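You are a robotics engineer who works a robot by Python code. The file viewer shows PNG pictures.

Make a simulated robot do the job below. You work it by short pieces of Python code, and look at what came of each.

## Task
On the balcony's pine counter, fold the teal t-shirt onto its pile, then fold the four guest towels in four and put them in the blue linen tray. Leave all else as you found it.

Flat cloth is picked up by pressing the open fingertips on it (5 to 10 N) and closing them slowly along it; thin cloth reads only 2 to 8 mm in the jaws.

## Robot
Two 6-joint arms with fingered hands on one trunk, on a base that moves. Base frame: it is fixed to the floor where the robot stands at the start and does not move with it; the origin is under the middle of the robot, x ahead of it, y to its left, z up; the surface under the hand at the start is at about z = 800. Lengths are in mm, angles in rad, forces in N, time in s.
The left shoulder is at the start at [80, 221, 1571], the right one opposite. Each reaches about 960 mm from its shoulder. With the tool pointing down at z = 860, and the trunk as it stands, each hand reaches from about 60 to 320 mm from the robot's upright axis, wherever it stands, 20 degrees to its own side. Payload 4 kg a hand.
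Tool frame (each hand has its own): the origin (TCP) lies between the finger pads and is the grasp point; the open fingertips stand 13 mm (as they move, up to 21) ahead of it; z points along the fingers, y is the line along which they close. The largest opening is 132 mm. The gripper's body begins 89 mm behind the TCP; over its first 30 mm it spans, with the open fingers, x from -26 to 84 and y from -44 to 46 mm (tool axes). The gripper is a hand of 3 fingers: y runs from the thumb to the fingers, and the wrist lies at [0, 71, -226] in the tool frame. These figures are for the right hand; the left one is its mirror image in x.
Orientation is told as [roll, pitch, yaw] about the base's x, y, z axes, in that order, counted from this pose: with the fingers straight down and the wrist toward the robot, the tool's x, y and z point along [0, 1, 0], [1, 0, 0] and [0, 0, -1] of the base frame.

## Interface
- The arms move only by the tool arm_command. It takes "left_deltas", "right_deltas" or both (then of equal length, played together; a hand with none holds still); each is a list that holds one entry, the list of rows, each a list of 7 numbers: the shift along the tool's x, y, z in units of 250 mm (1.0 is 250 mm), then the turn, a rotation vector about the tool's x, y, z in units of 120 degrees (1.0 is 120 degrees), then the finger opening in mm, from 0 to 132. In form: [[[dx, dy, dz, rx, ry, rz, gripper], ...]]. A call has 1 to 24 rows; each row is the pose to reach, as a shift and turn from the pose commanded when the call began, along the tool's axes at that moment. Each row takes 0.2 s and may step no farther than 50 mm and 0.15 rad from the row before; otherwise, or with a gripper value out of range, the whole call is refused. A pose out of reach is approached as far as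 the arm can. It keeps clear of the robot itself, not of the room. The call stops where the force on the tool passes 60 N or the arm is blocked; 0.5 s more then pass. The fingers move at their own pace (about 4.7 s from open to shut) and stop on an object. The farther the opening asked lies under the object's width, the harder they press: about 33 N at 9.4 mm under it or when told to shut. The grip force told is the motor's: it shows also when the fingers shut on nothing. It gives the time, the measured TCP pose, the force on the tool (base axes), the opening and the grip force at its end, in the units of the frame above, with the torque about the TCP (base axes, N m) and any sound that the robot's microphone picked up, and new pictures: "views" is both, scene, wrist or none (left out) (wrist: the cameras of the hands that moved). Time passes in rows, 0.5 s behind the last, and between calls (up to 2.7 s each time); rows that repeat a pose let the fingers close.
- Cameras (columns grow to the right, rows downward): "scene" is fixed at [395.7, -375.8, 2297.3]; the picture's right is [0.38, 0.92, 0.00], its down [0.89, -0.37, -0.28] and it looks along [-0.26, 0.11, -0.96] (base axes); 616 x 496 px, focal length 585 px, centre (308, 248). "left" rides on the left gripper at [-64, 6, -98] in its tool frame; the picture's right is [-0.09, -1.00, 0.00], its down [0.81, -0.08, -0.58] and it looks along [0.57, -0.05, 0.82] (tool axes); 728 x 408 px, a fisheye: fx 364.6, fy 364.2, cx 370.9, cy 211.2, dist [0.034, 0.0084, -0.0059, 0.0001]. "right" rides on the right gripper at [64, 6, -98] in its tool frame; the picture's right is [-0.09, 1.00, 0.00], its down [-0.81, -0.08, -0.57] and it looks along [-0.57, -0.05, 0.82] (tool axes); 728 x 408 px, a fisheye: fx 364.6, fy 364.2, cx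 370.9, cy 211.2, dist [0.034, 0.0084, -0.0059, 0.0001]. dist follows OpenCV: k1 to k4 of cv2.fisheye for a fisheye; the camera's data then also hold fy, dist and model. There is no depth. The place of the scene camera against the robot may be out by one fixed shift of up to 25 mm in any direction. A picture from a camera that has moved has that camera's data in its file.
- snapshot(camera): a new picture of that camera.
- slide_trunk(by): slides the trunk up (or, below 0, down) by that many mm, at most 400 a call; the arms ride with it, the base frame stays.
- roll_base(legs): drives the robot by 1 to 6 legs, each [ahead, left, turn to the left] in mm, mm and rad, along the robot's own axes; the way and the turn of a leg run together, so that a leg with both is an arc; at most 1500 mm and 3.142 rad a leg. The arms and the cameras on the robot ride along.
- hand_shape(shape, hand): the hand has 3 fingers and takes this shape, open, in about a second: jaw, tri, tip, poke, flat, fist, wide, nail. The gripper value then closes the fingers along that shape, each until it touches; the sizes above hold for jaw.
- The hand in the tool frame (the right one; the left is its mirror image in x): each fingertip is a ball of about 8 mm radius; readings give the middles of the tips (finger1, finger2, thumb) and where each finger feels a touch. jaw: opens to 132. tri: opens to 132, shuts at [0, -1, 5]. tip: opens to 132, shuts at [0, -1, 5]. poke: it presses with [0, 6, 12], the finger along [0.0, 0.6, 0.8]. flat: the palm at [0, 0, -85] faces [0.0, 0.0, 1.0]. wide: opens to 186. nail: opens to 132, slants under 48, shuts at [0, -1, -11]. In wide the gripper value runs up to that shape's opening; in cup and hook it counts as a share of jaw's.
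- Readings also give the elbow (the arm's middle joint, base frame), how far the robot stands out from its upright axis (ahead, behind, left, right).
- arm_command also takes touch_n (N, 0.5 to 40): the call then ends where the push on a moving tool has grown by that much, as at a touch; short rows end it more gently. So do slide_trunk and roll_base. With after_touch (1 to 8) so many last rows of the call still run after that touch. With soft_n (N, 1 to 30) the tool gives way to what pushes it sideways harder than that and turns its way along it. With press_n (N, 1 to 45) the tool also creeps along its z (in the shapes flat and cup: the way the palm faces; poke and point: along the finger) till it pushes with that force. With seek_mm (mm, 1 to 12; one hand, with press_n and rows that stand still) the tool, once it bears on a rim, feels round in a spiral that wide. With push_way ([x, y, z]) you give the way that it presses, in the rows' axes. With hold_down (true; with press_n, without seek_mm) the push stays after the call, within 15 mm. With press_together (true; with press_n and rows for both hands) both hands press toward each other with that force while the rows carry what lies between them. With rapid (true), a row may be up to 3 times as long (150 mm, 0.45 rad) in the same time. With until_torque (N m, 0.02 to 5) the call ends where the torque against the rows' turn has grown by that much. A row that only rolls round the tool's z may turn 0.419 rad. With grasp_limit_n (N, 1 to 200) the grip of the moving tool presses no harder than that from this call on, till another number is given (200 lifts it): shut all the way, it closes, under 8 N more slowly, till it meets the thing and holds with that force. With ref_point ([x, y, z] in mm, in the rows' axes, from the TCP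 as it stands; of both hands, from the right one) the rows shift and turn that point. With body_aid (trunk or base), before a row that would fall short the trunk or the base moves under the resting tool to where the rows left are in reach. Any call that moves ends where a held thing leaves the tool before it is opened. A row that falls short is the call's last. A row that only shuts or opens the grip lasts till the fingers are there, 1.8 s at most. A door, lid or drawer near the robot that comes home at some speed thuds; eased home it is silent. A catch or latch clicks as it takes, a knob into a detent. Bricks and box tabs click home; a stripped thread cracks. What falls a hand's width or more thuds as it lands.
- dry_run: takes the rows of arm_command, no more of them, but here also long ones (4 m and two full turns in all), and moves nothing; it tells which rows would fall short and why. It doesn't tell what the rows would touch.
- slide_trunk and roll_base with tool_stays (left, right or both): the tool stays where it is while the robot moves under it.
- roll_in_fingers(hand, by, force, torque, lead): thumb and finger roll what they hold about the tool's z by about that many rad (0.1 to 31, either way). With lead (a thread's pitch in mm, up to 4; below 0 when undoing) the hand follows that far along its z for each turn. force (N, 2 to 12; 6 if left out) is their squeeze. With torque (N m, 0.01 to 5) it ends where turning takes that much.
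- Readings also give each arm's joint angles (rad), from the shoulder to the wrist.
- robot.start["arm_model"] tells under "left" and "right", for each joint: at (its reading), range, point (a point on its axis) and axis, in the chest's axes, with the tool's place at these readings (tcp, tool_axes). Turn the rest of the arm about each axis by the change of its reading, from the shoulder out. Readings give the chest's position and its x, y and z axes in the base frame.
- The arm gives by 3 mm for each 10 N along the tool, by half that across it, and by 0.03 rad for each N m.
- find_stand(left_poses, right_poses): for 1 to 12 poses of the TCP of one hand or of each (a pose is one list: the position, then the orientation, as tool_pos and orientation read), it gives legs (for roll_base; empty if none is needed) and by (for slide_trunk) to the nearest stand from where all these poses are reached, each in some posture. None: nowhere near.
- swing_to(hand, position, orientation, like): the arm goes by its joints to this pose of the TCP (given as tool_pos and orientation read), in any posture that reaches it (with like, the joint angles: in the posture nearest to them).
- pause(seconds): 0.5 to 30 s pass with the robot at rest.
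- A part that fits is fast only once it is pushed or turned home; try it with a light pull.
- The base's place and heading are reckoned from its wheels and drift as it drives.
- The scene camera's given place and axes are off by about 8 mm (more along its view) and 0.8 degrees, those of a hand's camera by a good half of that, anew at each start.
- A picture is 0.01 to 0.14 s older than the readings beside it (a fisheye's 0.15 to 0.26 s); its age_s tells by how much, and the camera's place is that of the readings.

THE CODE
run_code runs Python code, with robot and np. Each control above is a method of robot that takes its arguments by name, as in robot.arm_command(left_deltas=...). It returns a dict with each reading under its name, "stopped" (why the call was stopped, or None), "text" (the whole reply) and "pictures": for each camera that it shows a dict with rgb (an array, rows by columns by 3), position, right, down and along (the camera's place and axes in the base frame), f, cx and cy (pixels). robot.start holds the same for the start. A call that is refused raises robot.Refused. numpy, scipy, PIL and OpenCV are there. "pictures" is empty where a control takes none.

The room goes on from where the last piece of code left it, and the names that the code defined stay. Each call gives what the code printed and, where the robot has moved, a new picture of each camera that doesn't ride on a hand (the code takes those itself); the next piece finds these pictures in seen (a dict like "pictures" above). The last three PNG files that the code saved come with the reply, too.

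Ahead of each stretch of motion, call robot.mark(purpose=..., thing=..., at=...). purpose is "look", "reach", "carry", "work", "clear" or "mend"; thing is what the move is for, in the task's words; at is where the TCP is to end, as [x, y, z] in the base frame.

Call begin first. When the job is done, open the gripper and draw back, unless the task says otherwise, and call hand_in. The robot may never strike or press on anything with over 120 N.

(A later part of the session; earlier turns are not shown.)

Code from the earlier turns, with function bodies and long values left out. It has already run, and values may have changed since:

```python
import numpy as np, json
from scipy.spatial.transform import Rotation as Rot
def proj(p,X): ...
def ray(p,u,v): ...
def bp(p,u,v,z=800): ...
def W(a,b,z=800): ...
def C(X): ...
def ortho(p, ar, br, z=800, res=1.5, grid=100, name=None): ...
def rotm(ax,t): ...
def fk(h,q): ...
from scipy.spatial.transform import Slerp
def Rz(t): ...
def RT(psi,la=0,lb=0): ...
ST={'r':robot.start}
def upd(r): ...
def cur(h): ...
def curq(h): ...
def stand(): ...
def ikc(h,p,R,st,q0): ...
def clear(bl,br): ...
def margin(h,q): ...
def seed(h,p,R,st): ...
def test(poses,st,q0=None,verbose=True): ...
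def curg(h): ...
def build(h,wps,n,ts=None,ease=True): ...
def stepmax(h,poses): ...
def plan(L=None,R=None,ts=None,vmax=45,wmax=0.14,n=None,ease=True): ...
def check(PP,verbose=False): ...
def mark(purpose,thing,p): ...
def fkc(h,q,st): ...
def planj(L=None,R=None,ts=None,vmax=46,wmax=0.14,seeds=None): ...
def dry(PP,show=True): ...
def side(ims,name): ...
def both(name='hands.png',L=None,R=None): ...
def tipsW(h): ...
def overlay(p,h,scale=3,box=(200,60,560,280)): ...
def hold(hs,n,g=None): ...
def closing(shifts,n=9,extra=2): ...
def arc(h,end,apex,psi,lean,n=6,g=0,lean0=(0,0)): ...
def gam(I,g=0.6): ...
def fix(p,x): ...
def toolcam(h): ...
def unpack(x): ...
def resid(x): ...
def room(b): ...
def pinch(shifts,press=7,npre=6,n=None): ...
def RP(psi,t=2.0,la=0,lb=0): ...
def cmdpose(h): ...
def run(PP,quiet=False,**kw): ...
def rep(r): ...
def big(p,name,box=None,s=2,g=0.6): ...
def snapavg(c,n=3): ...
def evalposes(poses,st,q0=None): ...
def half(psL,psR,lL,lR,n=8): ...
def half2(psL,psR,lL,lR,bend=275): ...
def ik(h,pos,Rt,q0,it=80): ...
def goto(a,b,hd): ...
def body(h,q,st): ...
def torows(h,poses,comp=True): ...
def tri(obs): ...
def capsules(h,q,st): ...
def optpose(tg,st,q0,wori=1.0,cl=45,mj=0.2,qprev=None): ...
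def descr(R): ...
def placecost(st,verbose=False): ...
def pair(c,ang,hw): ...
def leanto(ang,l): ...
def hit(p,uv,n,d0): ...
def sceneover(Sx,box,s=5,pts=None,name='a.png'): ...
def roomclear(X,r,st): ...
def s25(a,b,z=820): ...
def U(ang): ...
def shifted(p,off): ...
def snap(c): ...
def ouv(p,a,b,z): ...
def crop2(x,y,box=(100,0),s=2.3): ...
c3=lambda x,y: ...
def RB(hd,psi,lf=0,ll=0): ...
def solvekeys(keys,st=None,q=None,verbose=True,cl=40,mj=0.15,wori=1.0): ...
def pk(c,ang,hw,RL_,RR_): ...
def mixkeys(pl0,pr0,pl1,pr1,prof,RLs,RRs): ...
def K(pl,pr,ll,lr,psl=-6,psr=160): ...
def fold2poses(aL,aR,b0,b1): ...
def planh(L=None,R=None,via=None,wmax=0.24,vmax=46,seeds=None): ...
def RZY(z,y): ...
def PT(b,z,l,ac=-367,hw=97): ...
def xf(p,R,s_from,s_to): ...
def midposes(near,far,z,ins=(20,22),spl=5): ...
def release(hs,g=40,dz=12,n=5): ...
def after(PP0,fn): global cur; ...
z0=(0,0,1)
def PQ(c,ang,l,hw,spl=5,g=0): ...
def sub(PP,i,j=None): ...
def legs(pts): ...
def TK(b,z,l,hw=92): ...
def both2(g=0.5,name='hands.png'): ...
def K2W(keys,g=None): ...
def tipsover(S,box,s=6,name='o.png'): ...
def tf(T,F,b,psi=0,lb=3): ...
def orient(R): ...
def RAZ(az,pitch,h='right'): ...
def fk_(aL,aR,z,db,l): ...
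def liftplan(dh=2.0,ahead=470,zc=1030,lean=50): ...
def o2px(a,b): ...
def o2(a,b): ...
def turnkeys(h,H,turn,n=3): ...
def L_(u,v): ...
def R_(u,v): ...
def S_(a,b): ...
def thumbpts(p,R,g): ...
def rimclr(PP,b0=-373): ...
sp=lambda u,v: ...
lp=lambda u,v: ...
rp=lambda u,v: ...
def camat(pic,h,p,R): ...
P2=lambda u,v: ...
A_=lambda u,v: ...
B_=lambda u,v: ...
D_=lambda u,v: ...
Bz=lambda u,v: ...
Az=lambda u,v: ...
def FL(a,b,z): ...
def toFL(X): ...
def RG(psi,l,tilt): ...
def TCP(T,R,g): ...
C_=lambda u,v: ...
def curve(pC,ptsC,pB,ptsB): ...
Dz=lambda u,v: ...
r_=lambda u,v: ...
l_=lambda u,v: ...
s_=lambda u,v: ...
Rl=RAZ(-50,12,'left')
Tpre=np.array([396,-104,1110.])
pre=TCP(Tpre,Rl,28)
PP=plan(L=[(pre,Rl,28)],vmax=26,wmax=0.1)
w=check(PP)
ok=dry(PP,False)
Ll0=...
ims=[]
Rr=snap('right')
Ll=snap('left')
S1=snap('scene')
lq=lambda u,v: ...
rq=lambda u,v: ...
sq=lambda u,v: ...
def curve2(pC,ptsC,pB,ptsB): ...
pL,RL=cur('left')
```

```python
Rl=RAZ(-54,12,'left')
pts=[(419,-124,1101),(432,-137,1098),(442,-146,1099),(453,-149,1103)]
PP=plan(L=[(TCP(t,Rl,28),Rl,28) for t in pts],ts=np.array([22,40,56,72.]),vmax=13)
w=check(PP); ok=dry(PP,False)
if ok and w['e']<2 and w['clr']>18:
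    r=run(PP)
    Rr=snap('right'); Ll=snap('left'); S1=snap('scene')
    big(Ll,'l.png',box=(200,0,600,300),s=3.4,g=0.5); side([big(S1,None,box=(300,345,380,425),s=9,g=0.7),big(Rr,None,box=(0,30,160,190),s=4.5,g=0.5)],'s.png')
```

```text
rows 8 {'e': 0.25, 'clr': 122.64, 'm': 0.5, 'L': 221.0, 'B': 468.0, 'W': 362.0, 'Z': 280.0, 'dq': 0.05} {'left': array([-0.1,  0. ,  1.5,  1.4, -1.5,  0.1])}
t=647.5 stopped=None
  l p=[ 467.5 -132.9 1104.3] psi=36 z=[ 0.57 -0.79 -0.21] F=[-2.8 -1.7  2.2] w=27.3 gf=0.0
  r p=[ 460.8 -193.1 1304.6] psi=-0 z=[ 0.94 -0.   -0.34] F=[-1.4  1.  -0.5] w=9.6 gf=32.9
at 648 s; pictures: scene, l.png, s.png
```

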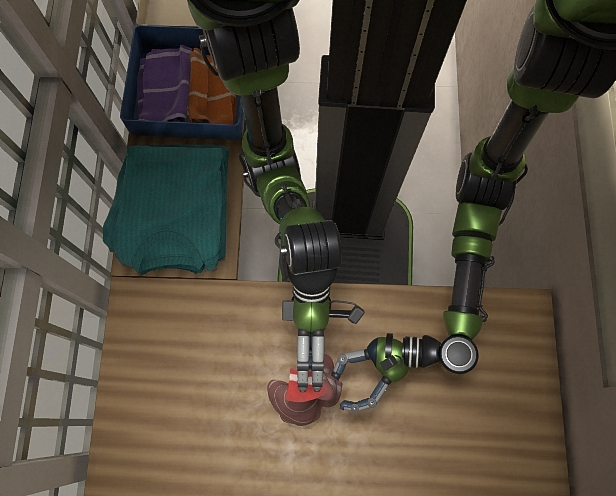

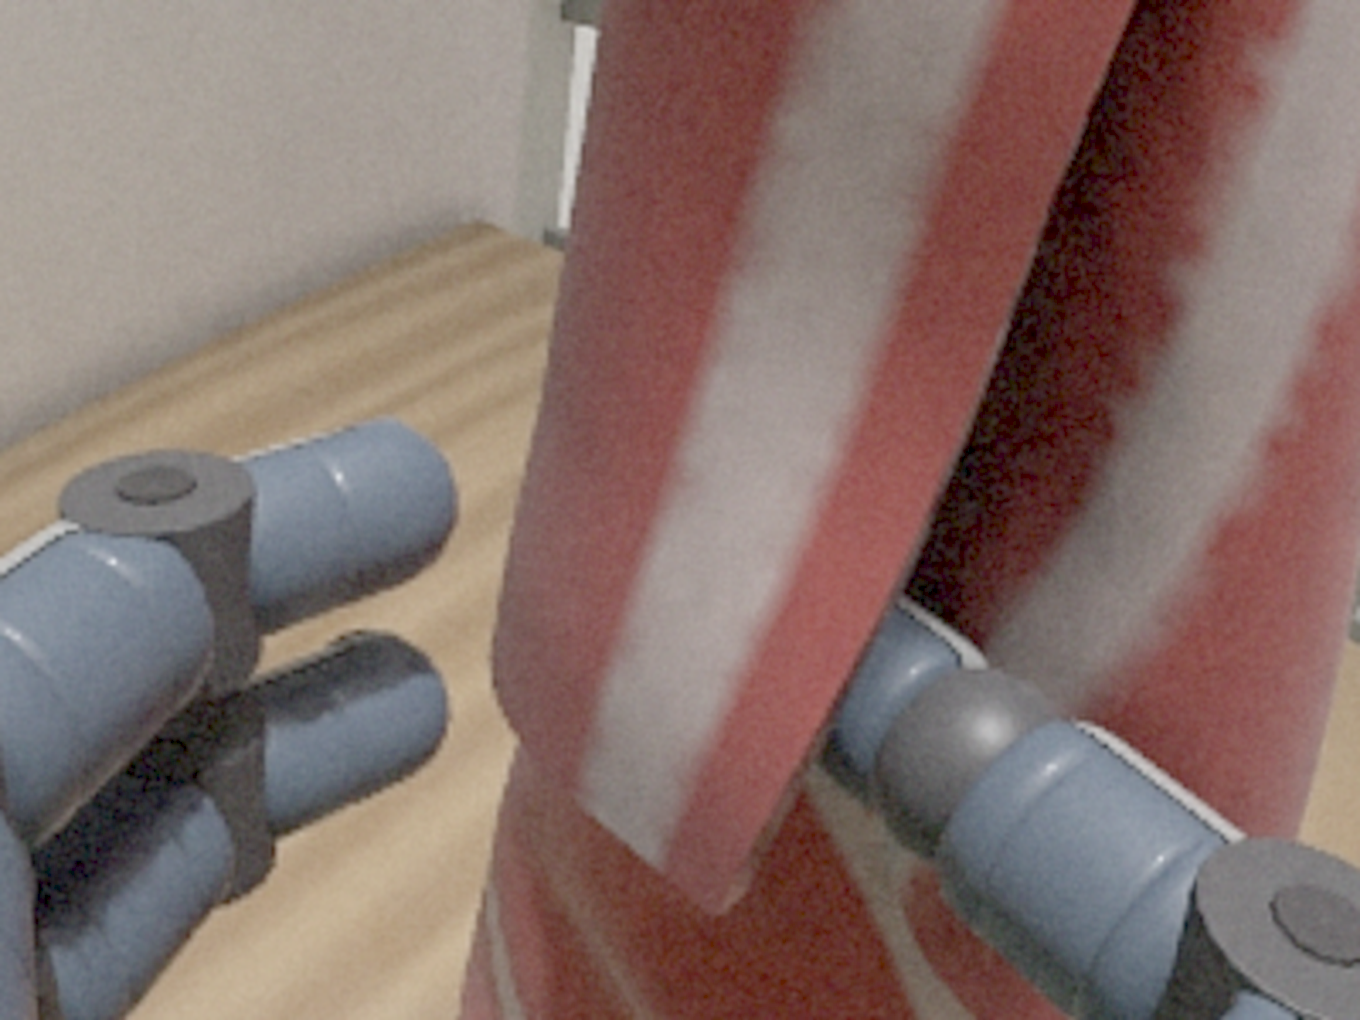

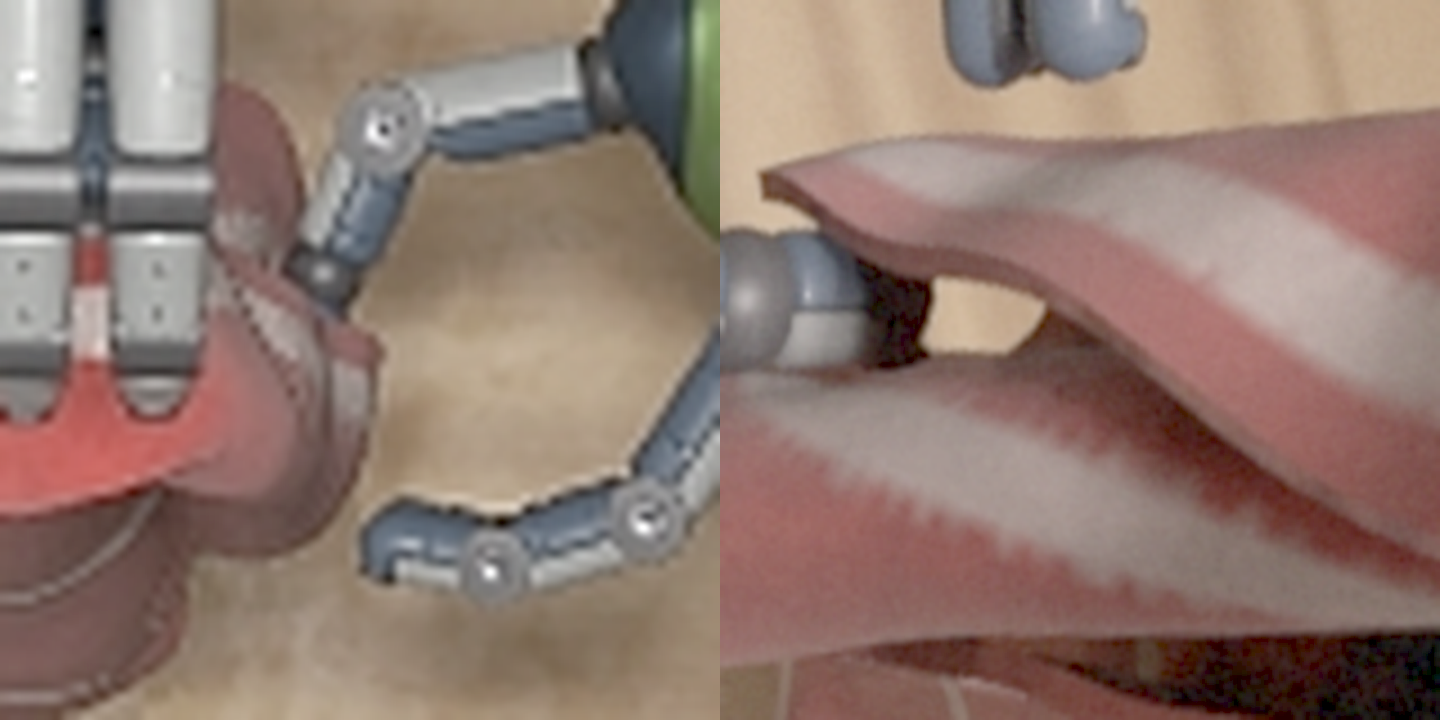

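```python
pL,RL=cur('left'); gs=[22,16,10,4,0,0,0,0]
PP={'left':[(pL+np.array([1.0,1.0,0])*min(1,(i+1)/3),Rz(np.radians(5*min(1,(i+1)/4)))@RL,gs[i]) for i in range(len(gs))]}
r=run(PP); print(r['left_fingertips'])
Rr=snap('right'); Ll=snap('left'); S1=snap('scene')
big(Ll,'l.png',box=(200,0,600,300),s=3.4,g=0.5); side([big(S1,None,box=(300,345,380,425),s=9,g=0.7),big(Rr,None,box=(0,30,160,190),s=4.5,g=0.5)],'s.png')
```

```text
t=650.2 stopped=None
  l p=[ 468.2 -131.3 1105. ] psi=40 z=[ 0.63 -0.74 -0.21] F=[-2.7 -2.5  2.6] w=6.0 gf=32.7
  r p=[ 460.7 -193.  1304.6] psi=-0 z=[ 0.94 -0.   -0.34] F=[-1.2  1.1 -0.6] w=9.6 gf=33.3 
[[-12.4, 6.2, 2.6], [12.1, 5.8, 3.6], [-0.4, -5.5, 1.6]]
at 651 s; pictures: scene, l.png, s.png
```

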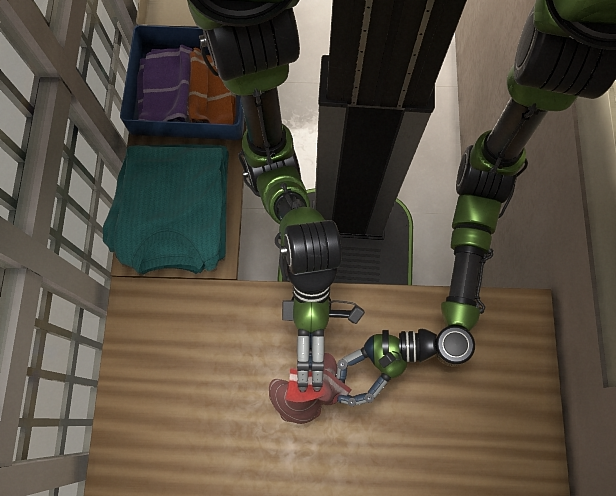

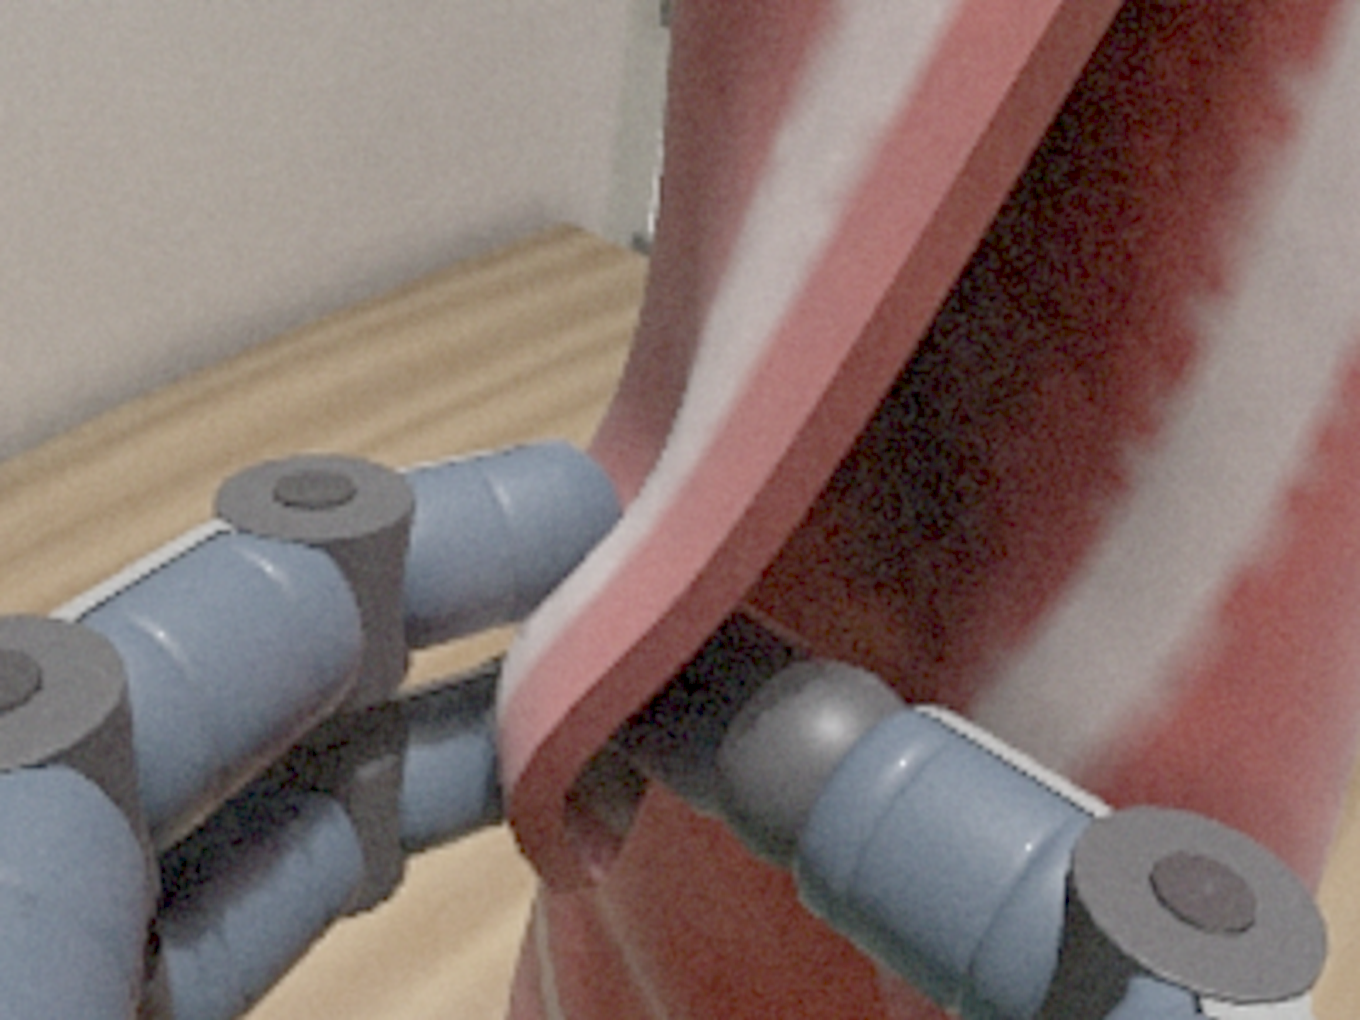

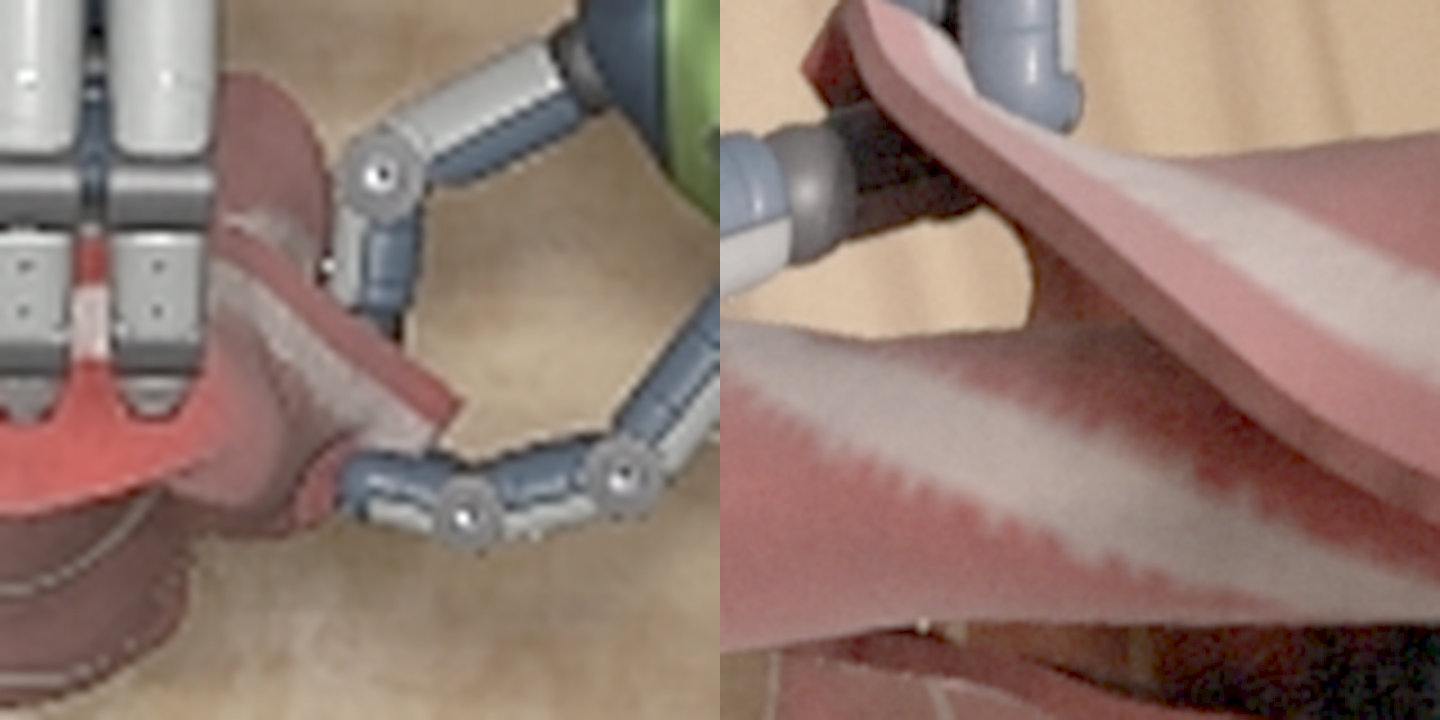

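```python
pL,RL=cur('left'); pR,RR=cur('right'); print(descr(RL),descr(RR),np.linalg.norm(pL-pR))
sl=Slerp([0,1],Rot.from_matrix([RL,RT(0,-81,-12)])); sr=Slerp([0,1],Rot.from_matrix([RR,RT(0,-88,8)]))
KR=[(452,-187,1300),(436,-178,1292),(412,-167,1282),(392,-159,1276)]
ang=[38,58,76,90]; KL=[tuple(np.array(k)+np.array([da,D*np.sin(np.radians(a)),-D*np.cos(np.radians(a))])) for k,a,da,D in zip(KR,ang,(4,0,0,0),(208,208,209,210))]
keys=[{'left':(KL[i],sl(fl).as_matrix()),'right':(KR[i],sr(fr).as_matrix())} for i,(fl,fr) in enumerate([(0.25,0.2),(0.55,0.5),(0.8,0.8),(1,1)])]
LW,q=solvekeys(keys,cl=32,mj=0.13)
PP=plan(L=LW['left'],R=LW['right'],vmax=30,wmax=0.12)
print([round(np.linalg.norm(a[0]-b[0])) for a,b in zip(PP['left'],PP['right'])])
w=check(PP)
if w['e']<3 and w['clr']>18 and dry(PP,False):
    mark('work','red guest towel',[392,51,1276]); run(PP)
    S0=snap('scene'); big(S0,'o.png',(280,290,500,410),5,0.8); pr=snapavg('right',2); pl=snapavg('left',2); big(pr,'a.png',None,2,0.42); big(pl,'b.png',None,2,0.42)
```

```text
(41, -50, 59) (0, -70, 0) 209.04738697242777
2 [('l', [456, -59, 1136], (30, -56, 41), [-0.1, -0.2, 2.0, 1.0, -1.4, 0.3]), ('r', [452, -187, 1300], (-1, -73, 4), [-0.5, -0.0, 2.4, -0.3, -1.9, 0.3])] 93
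2 [('l', [436, -2, 1182], (19, -65, 19), [-0.2, -0.3, 2.3, 0.4, -1.4, 0.4]), ('r', [436, -178, 1292], (-1, -80, 6), [-0.6, -0.2, 2.4, -0.4, -1.7, 0.4])] 51
6 [('l', [412, 36, 1231], (8, -78, 1), [-0.5, -0.4, 2.4, -0.2, -1.4, 0.6]), ('r', [412, -167, 1282], (1, -85, 5), [-0.7, -0.3, 2.4, -0.5, -1.5, 0.5])] 32
13 [('l', [392, 51, 1276], (-3, -89, -13), [-0.7, -0.4, 2.4, -0.8, -1.6, 0.6]), ('r', [392, -159, 1276], (9, -92, -5), [-0.7, -0.4, 2.4, -0.5, -1.3, 0.5])] 31
[209, 208, 208, 208, 208, 208, 208, 208, 208, 208, 208, 208, 208, 208, 209, 209, 209, 209, 209, 210, 210, 210, 210, 210]
rows 24 {'e': 0.28, 'clr': 29.16, 'm': 0.08, 'L': 147.0, 'B': 476.0, 'W': 292.0, 'Z': 291.0, 'dq': 0.14} {'left': array([-0.7, -0.4,  2.4, -0.8, -1.6,  0.7]), 'right': array([-0.7, -0.4,  2.4, -0.5, -1.3,  0.5])}
t=655.9 stopped=None
  l p=[ 389.    49.8 1276.4] psi=-81 z=[ 0.99  0.15 -0.  ] F=[-4.  -3.   3.5] w=5.7 gf=33.2
  r p=[ 390.9 -159.  1276.6] psi=111 z=[1.   0.05 0.03] F=[-1.7  1.8 -0.2] w=8.7 gf=33.2
at 658 s; pictures: scene, o.png, a.png, b.png
```

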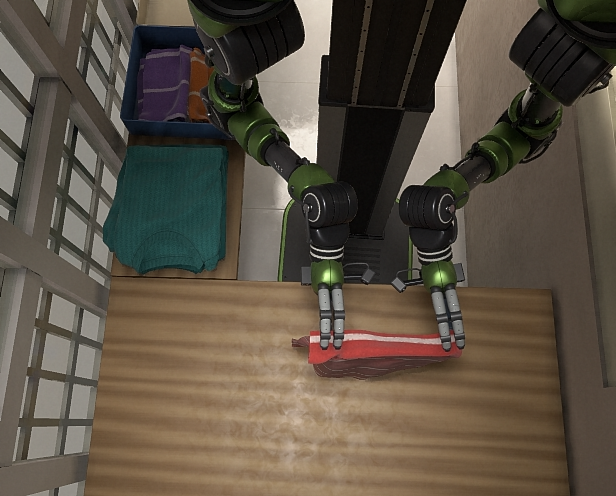

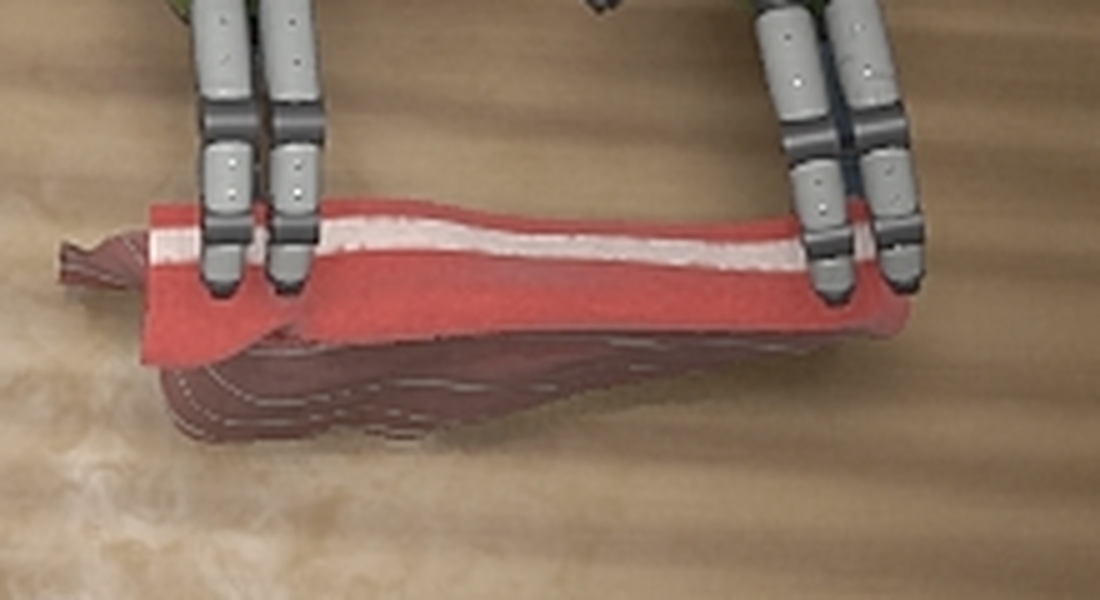

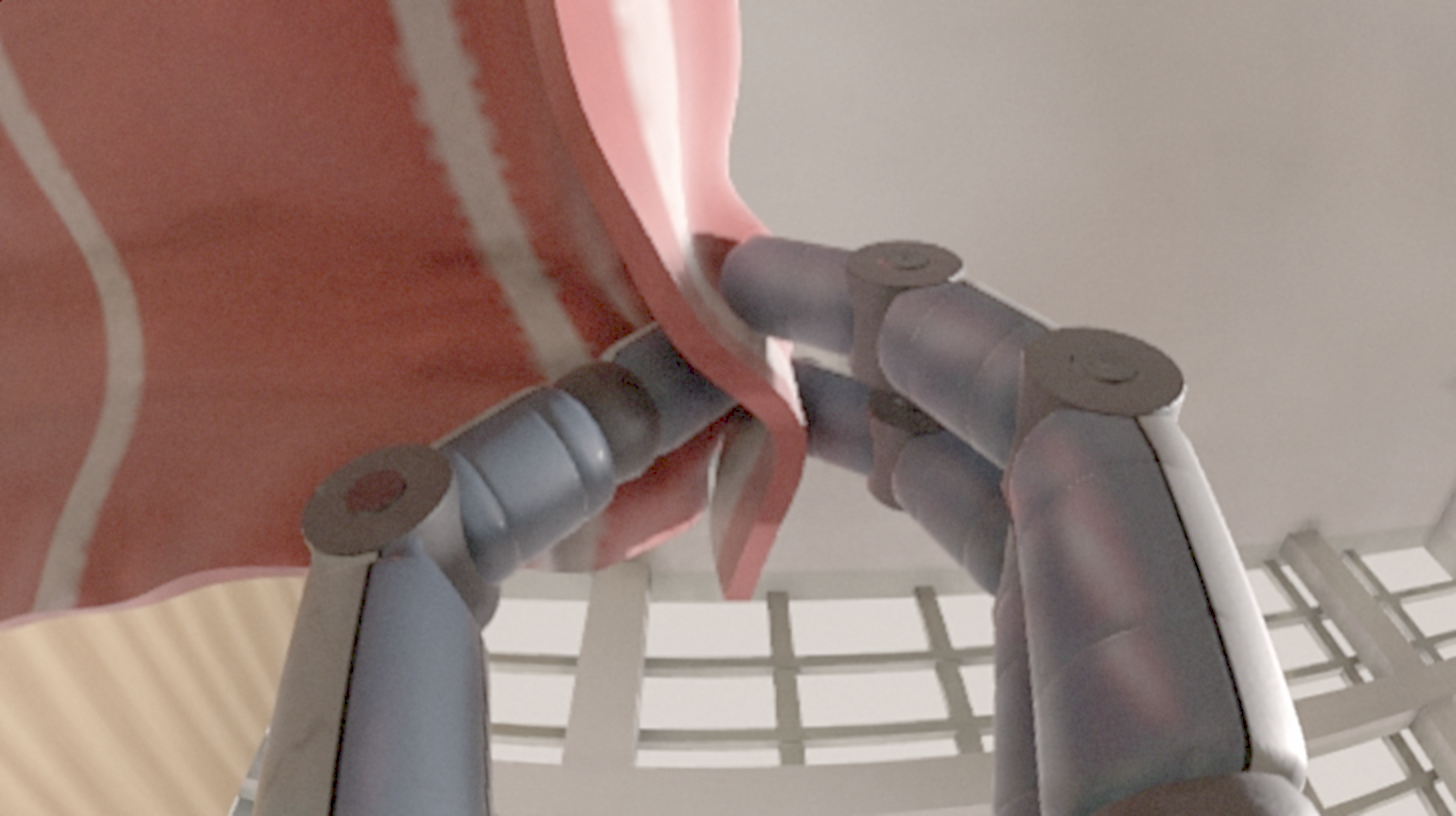

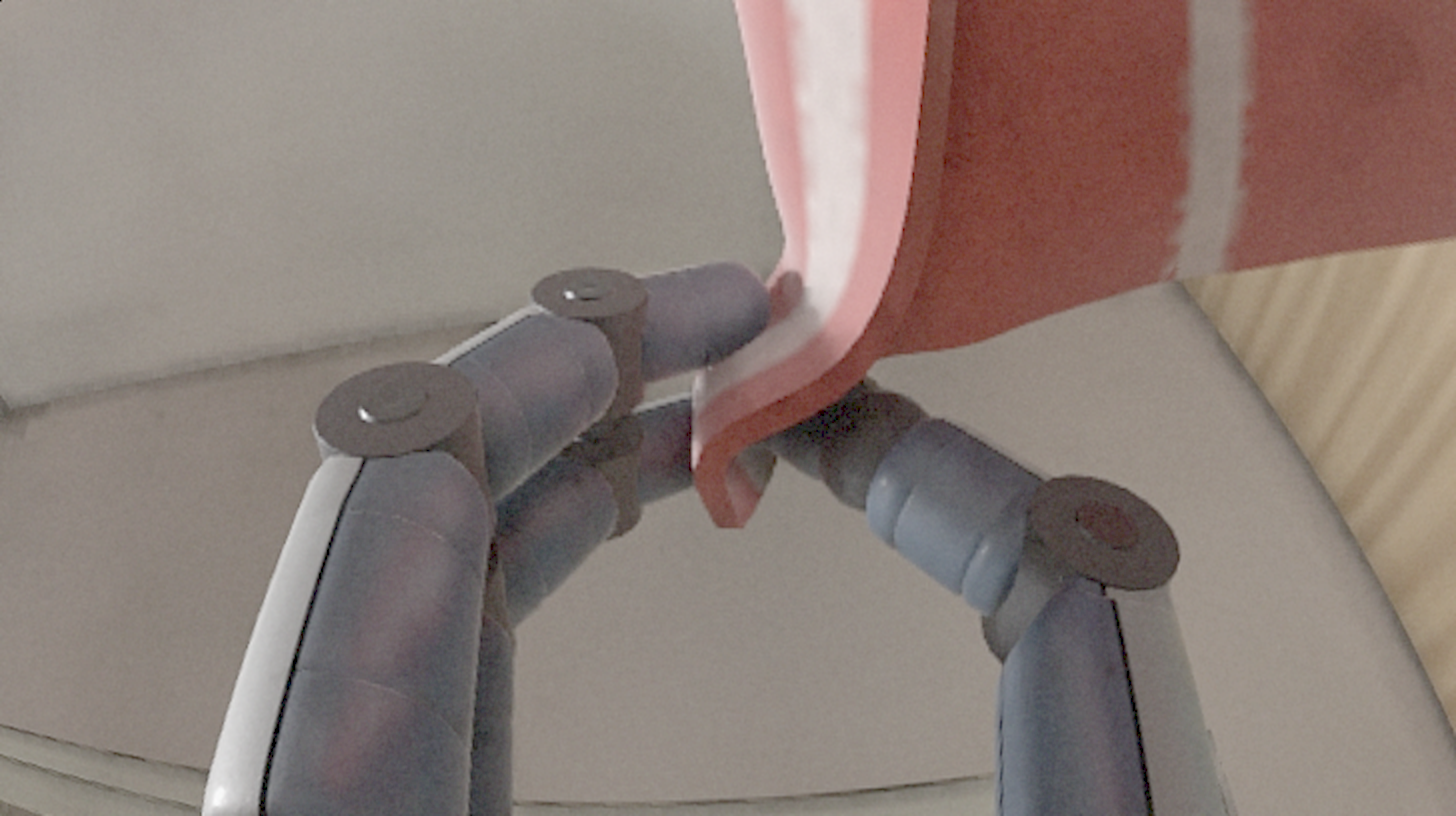

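```python
for a_ in (400,415):
    print(a_,'L s2',[hit(pl,(u/2,v/2),(1,0,0),a_)[1:].tolist() for u,v in ((1220,0),(1215,180),(1200,275))])
    print(a_,'R s2',[hit(pr,(u/2,v/2),(1,0,0),a_)[1:].tolist() for u,v in ((420,0),(470,180),(550,350),(570,565))])
    print(a_,'R s3',[hit(pr,(u/2,v/2),(1,0,0),a_)[1:].tolist() for u,v in ((0,70),(100,250),(125,380),(55,605))])
S0=snapavg('scene',4); big(S0,'o.png',(285,320,475,395),7,0.55)
for nm,px,zs in [('s2',(400,342),(1190,1230)),('s3',(400,385),(1080,1120)),('s3r',(270,403),(1080,1120)),('s4',(400,412),(970,1000)),('s5',(400,436),(860,890)),('corner R',(60,265),(820,860,900))]:
    print(nm,[hit(S0,(280+px[0]/5,290+px[1]/5),z0,z).tolist() for z in zs])
```

```text
400 L s2 [[-7.0, 1200.0], [23.0, 1193.0], [43.0, 1191.0]]
400 R s2 [[-102.0, 1227.0], [-132.0, 1232.0], [-163.0, 1242.0], [-215.0, 1240.0]]
400 R s3 [[-96.0, 1129.0], [-137.0, 1147.0], [-167.0, 1141.0], [-247.0, 1059.0]]
415 L s2 [[-4.0, 1189.0], [31.0, 1182.0], [53.0, 1179.0]]
415 R s2 [[-102.0, 1221.0], [-135.0, 1227.0], [-170.0, 1239.0], [-229.0, 1236.0]]
415 R s3 [[-94.0, 1111.0], [-141.0, 1131.0], [-175.0, 1124.0], [-265.0, 1030.0]]
s2 [[404.0, -102.0, 1190.0], [408.0, -105.0, 1230.0]]
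s3 [[410.0, -93.0, 1080.0], [414.0, -96.0, 1120.0]]
s3r [[419.0, -145.0, 1080.0], [422.0, -146.0, 1120.0]]
s4 [[413.0, -83.0, 970.0], [415.0, -86.0, 1000.0]]
s5 [[416.0, -74.0, 860.0], [418.0, -77.0, 890.0]]
corner R [[335.0, -239.0, 820.0], [340.0, -238.0, 860.0], [345.0, -236.0, 900.0]]
at 659 s; pictures: o.png
```

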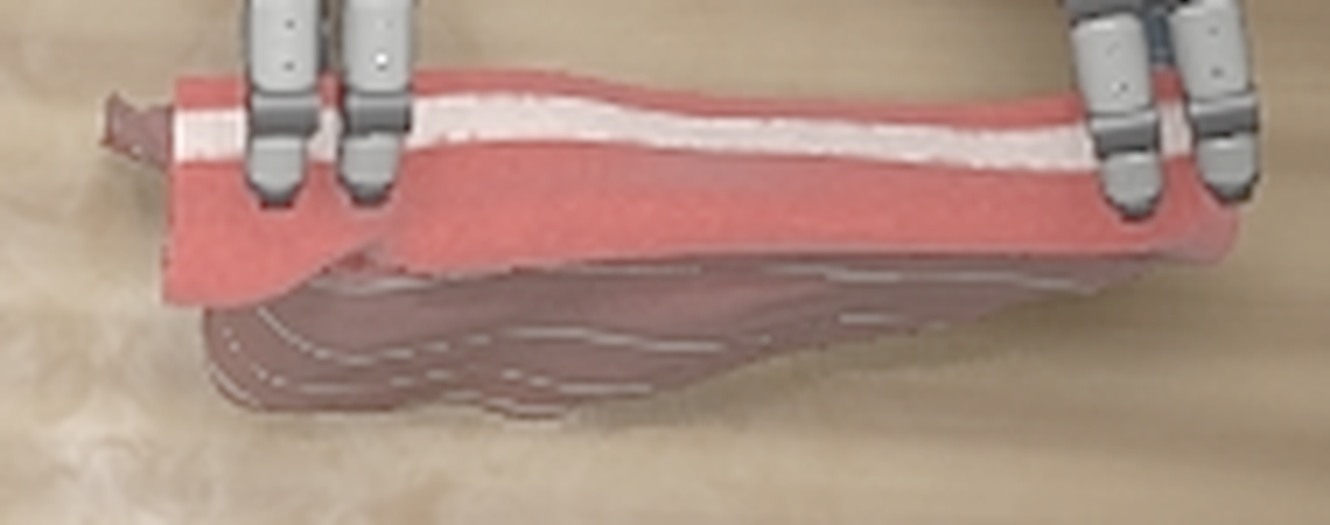

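```python
bl,br=47,-155
def fk2(aL,zL,aR,zR,db,l,lr=None): return {'left':((aL,bl+db,zL),RT(0,l,0)),'right':((aR,br+db,zR),RT(0,l if lr is None else lr,0))}
keys=[fk2(405,1274,405,1250,0,-85,-83),fk2(420,1266,420,1214,0,-82,-78)]
LW,q=solvekeys(keys,cl=30)
PP=plan(L=LW['left'],R=LW['right'],vmax=14,wmax=0.07)
print([round(np.linalg.norm(a[0]-b[0])) for a,b in zip(PP['left'],PP['right'])])
w=check(PP)
if w['e']<2 and w['clr']>18 and dry(PP,False):
    mark('work','red guest towel',[420,47,1266]); run(PP)
    S0=snap('scene'); big(S0,'o.png',(280,310,490,420),6,0.6); both2(0.45)
```

```text
11 [('l', [405, 47, 1274], (2, -94, -5), [-0.6, -0.5, 2.4, -0.6, -1.3, 0.7]), ('r', [405, -155, 1250], (2, -83, -4), [-0.6, -0.4, 2.4, -0.3, -1.4, 0.4])] 30
8 [('l', [420, 47, 1266], (3, -87, -7), [-0.6, -0.4, 2.4, -0.5, -1.4, 0.6]), ('r', [420, -155, 1214], (1, -78, -1), [-0.6, -0.3, 2.3, -0.3, -1.4, 0.5])] 30
[207, 205, 204, 203, 205, 206, 207, 209]
rows 8 {'e': 0.27, 'clr': 27.06, 'm': 0.13, 'L': 140.0, 'B': 545.0, 'W': 296.0, 'Z': 359.0, 'dq': 0.11} {'left': array([-0.6, -0.4,  2.4, -0.5, -1.4,  0.6]), 'right': array([-0.6, -0.3,  2.3, -0.3, -1.4,  0.5])}
t=661.0 stopped=None
  l p=[ 419.    46.6 1265.4] psi=-32 z=[ 1.    0.08 -0.04] F=[-3.6 -2.6  3.2] w=5.7 gf=33.4
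  r p=[ 419.9 -155.  1213.7] psi=2 z=[ 0.98  0.01 -0.2 ] F=[-1.6  1.5  0. ] w=8.7 gf=33.0
at 662 s; pictures: scene, o.png, hands.png
```

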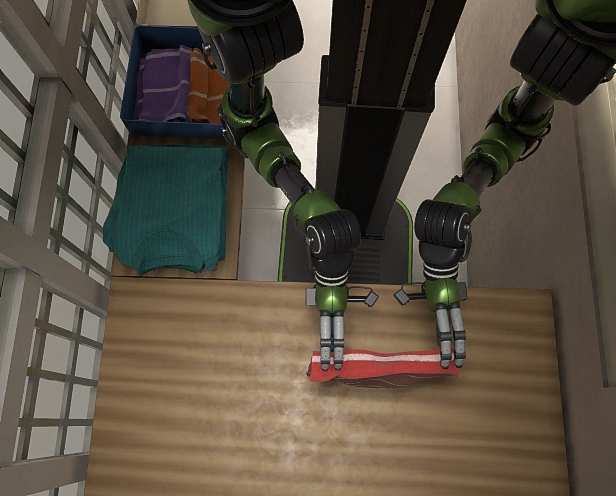

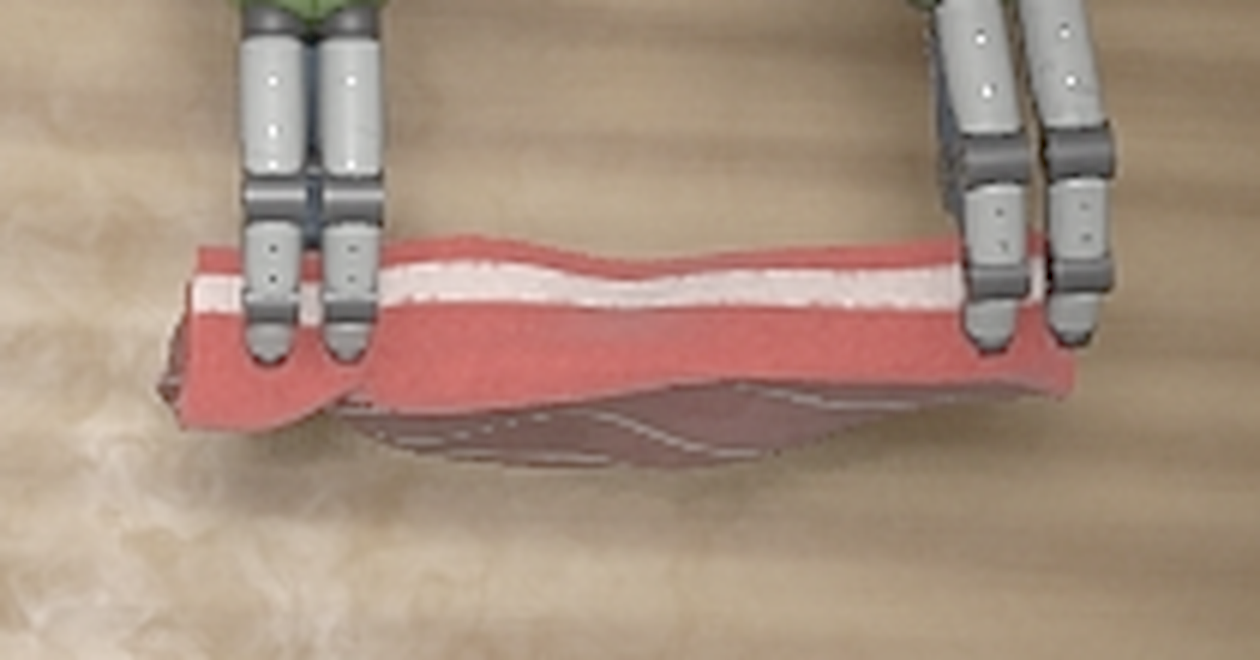

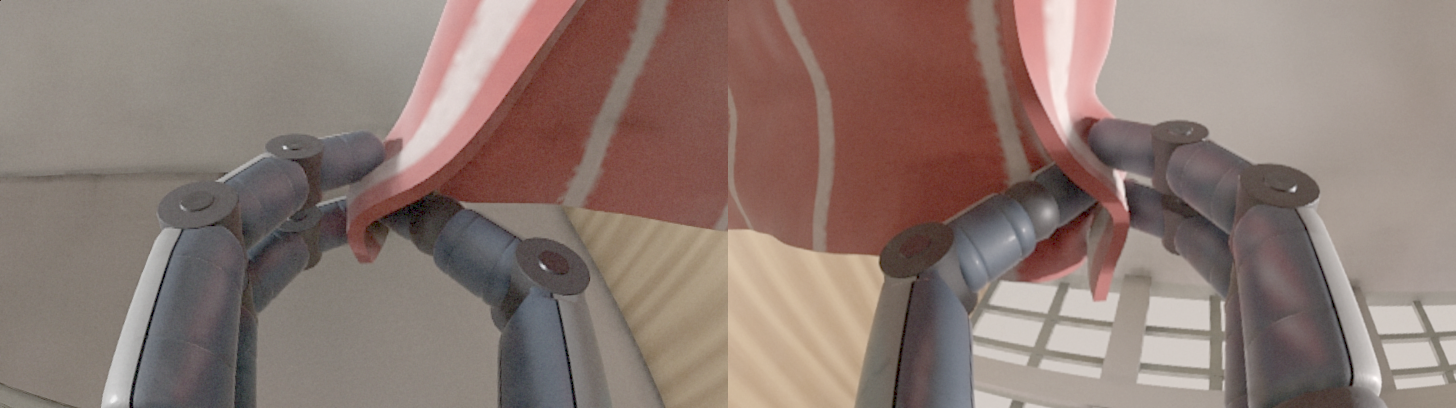

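```python
keys=[fk2(a,z,a,z-51,0,l) for a,z,l in [(448,1243,-77),(512,1194,-67),(600,1114,-62),(700,992,-61)]]
LW,q=solvekeys(keys,cl=30)
PP=plan(L=LW['left'],R=LW['right'],ts=np.array([45,130,250,410.]),vmax=36)
print([round(np.linalg.norm(a[0]-b[0])) for a,b in zip(PP['left'],PP['right'])])
w=check(PP)
if w['e']<2 and w['clr']>18 and w['m']>0.05 and dry(PP,False):
    mark('work','red guest towel',[700,bl,992]); run(PP)
    S0=snapavg('scene',3); gam(ortho(S0,(330,700),(-300,150),803,0.5,20),0.8).save('o.png'); both2(0.55)
```

```text
0 [('l', [448, 47, 1243], (0, -77, 0), [-0.4, -0.3, 2.4, -0.3, -1.5, 0.4]), ('r', [448, -155, 1192], (0, -77, 0), [-0.5, -0.2, 2.2, -0.3, -1.4, 0.4])] 46
0 [('l', [512, 47, 1194], (0, -67, 0), [-0.3, -0.1, 2.2, -0.2, -1.7, 0.3]), ('r', [512, -155, 1143], (0, -67, 0), [-0.4, -0.0, 2.0, -0.2, -1.5, 0.3])] 46
0 [('l', [600, 47, 1114], (0, -62, 0), [-0.2, 0.1, 1.7, -0.1, -1.5, 0.3]), ('r', [600, -155, 1063], (0, -62, 0), [-0.3, 0.2, 1.5, -0.1, -1.3, 0.3])] 46
23 [('l', [700, 47, 992], (0, -61, 0), [-0.2, 0.5, 0.9, -0.1, -1.0, 0.2]), ('r', [695, -156, 946], (2, -64, -8), [-0.2, 0.7, 0.4, 0.1, -0.6, 0.1])] 56
[208, 208, 208, 208, 208, 208, 208, 208, 208, 208, 208, 208, 208, 208, 208, 208]
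rows 16 {'e': 0.27, 'clr': 35.84, 'm': 0.14, 'L': 176.0, 'B': 263.0, 'W': 330.0, 'Z': 152.0, 'dq': 0.27} {'left': array([-0.2,  0.5,  0.9, -0.1, -1. ,  0.2]), 'right': array([-0.2,  0.7,  0.4,  0.1, -0.6,  0.1])}
t=666.4 stopped=None
  l p=[699.6  46.1 993.5] psi=0 z=[ 0.87  0.   -0.48] F=[-2.2 -2.5  1.6] w=5.7 gf=32.7
  r p=[ 695.2 -155.5  945.3] psi=-6 z=[ 0.9   0.11 -0.43] F=[-1.4  1.9  0.1] w=8.7 gf=33.6
at 667 s; pictures: scene, o.png, hands.png
```

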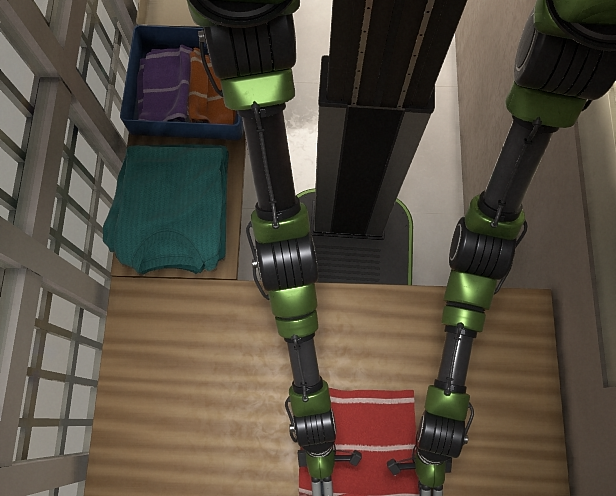

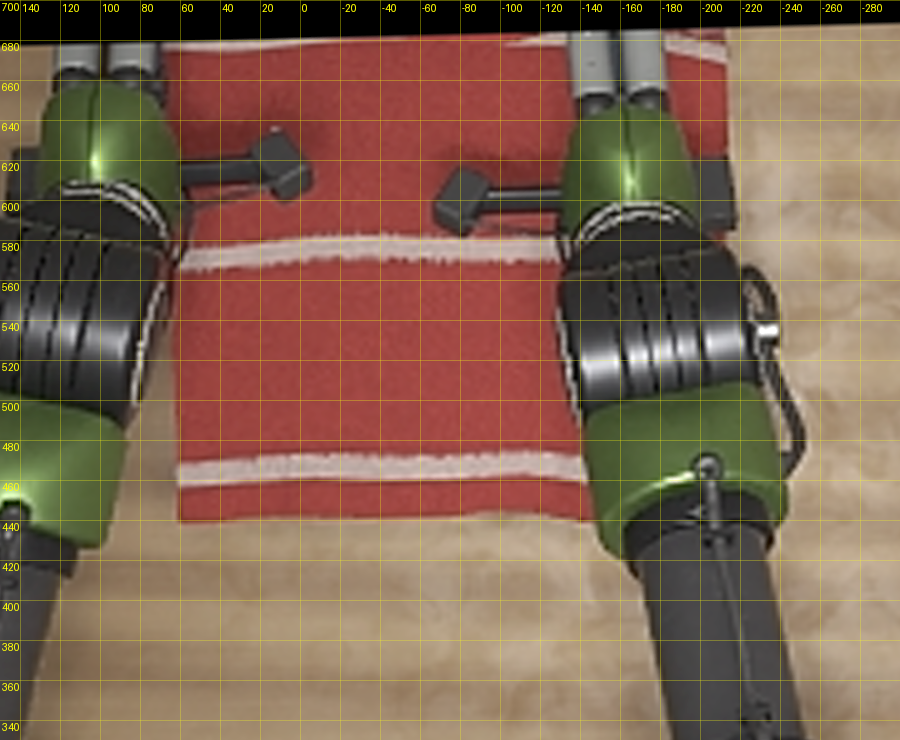

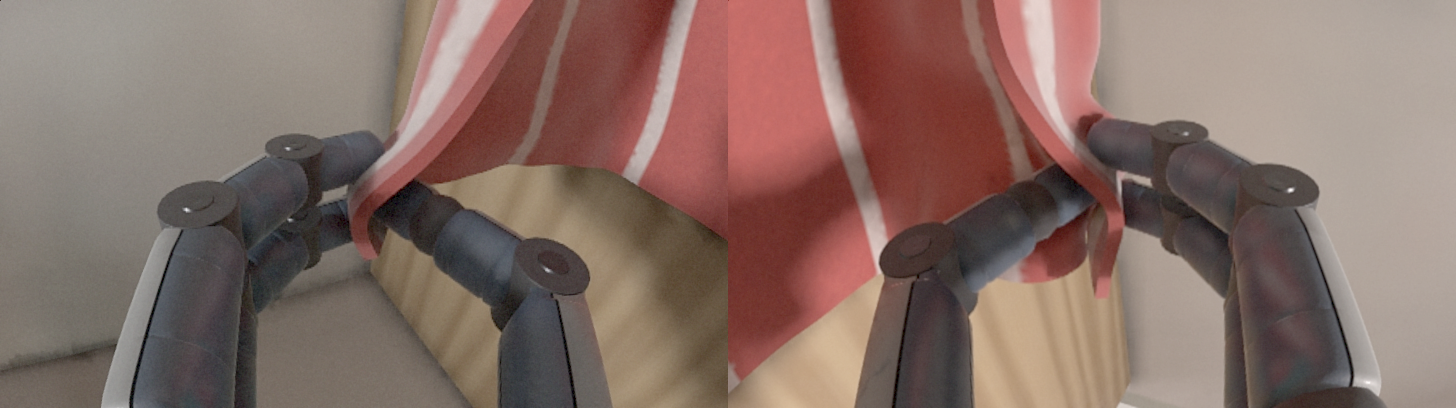

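```python
bl,br=47,-154
keys=[fk2(668,980,672,930,-2,-58,-60),fk2(590,955,618,912,-5,-58),fk2(526,908,570,880,-8,-56),fk2(488,862,544,852,-9,-52)]
LW,q=solvekeys(keys,cl=25,verbose=False)
PP=plan(L=LW['left'],R=LW['right'],ts=np.array([36,118,198,258.]),vmax=28)
print([round(np.linalg.norm(a[0]-b[0])) for a,b in zip(PP['left'],PP['right'])])
w=check(PP)
if w['e']<2 and w['clr']>18 and dry(PP,False):
    mark('work','red guest towel',[488,38,862]); run(PP)
    S0=snapavg('scene',3); gam(ortho(S0,(380,700),(-300,150),810,0.5,20),0.8).save('o.png'); pr=snapavg('right',3); big(pr,'a.png',None,2,0.55); pl=snap('left'); big(pl,'b.png',None,1,0.55)
```

```text
[207, 207, 207, 207, 207, 207, 208, 208, 208, 208, 208, 208, 209]
rows 13 {'e': 0.28, 'clr': 44.97, 'm': 0.4, 'L': 223.0, 'B': 275.0, 'W': 362.0, 'Z': 80.0, 'dq': 0.1} {'left': array([-0.3,  0. ,  1.2, -0.1, -1. ,  0.4]), 'right': array([-0.3,  0.3,  0.8, -0.1, -0.9,  0.3])}
t=669.7 stopped=None
  l p=[487.4  38.1 861.6] psi=-0 z=[ 0.79 -0.   -0.62] F=[-1.5 -2.8  2.2] w=5.7 gf=32.9
  r p=[ 543.5 -162.3  851.6] psi=0 z=[ 0.79  0.   -0.61] F=[-0.5  1.6  0.5] w=8.7 gf=32.8
at 670 s; pictures: scene, o.png, a.png, b.png
```

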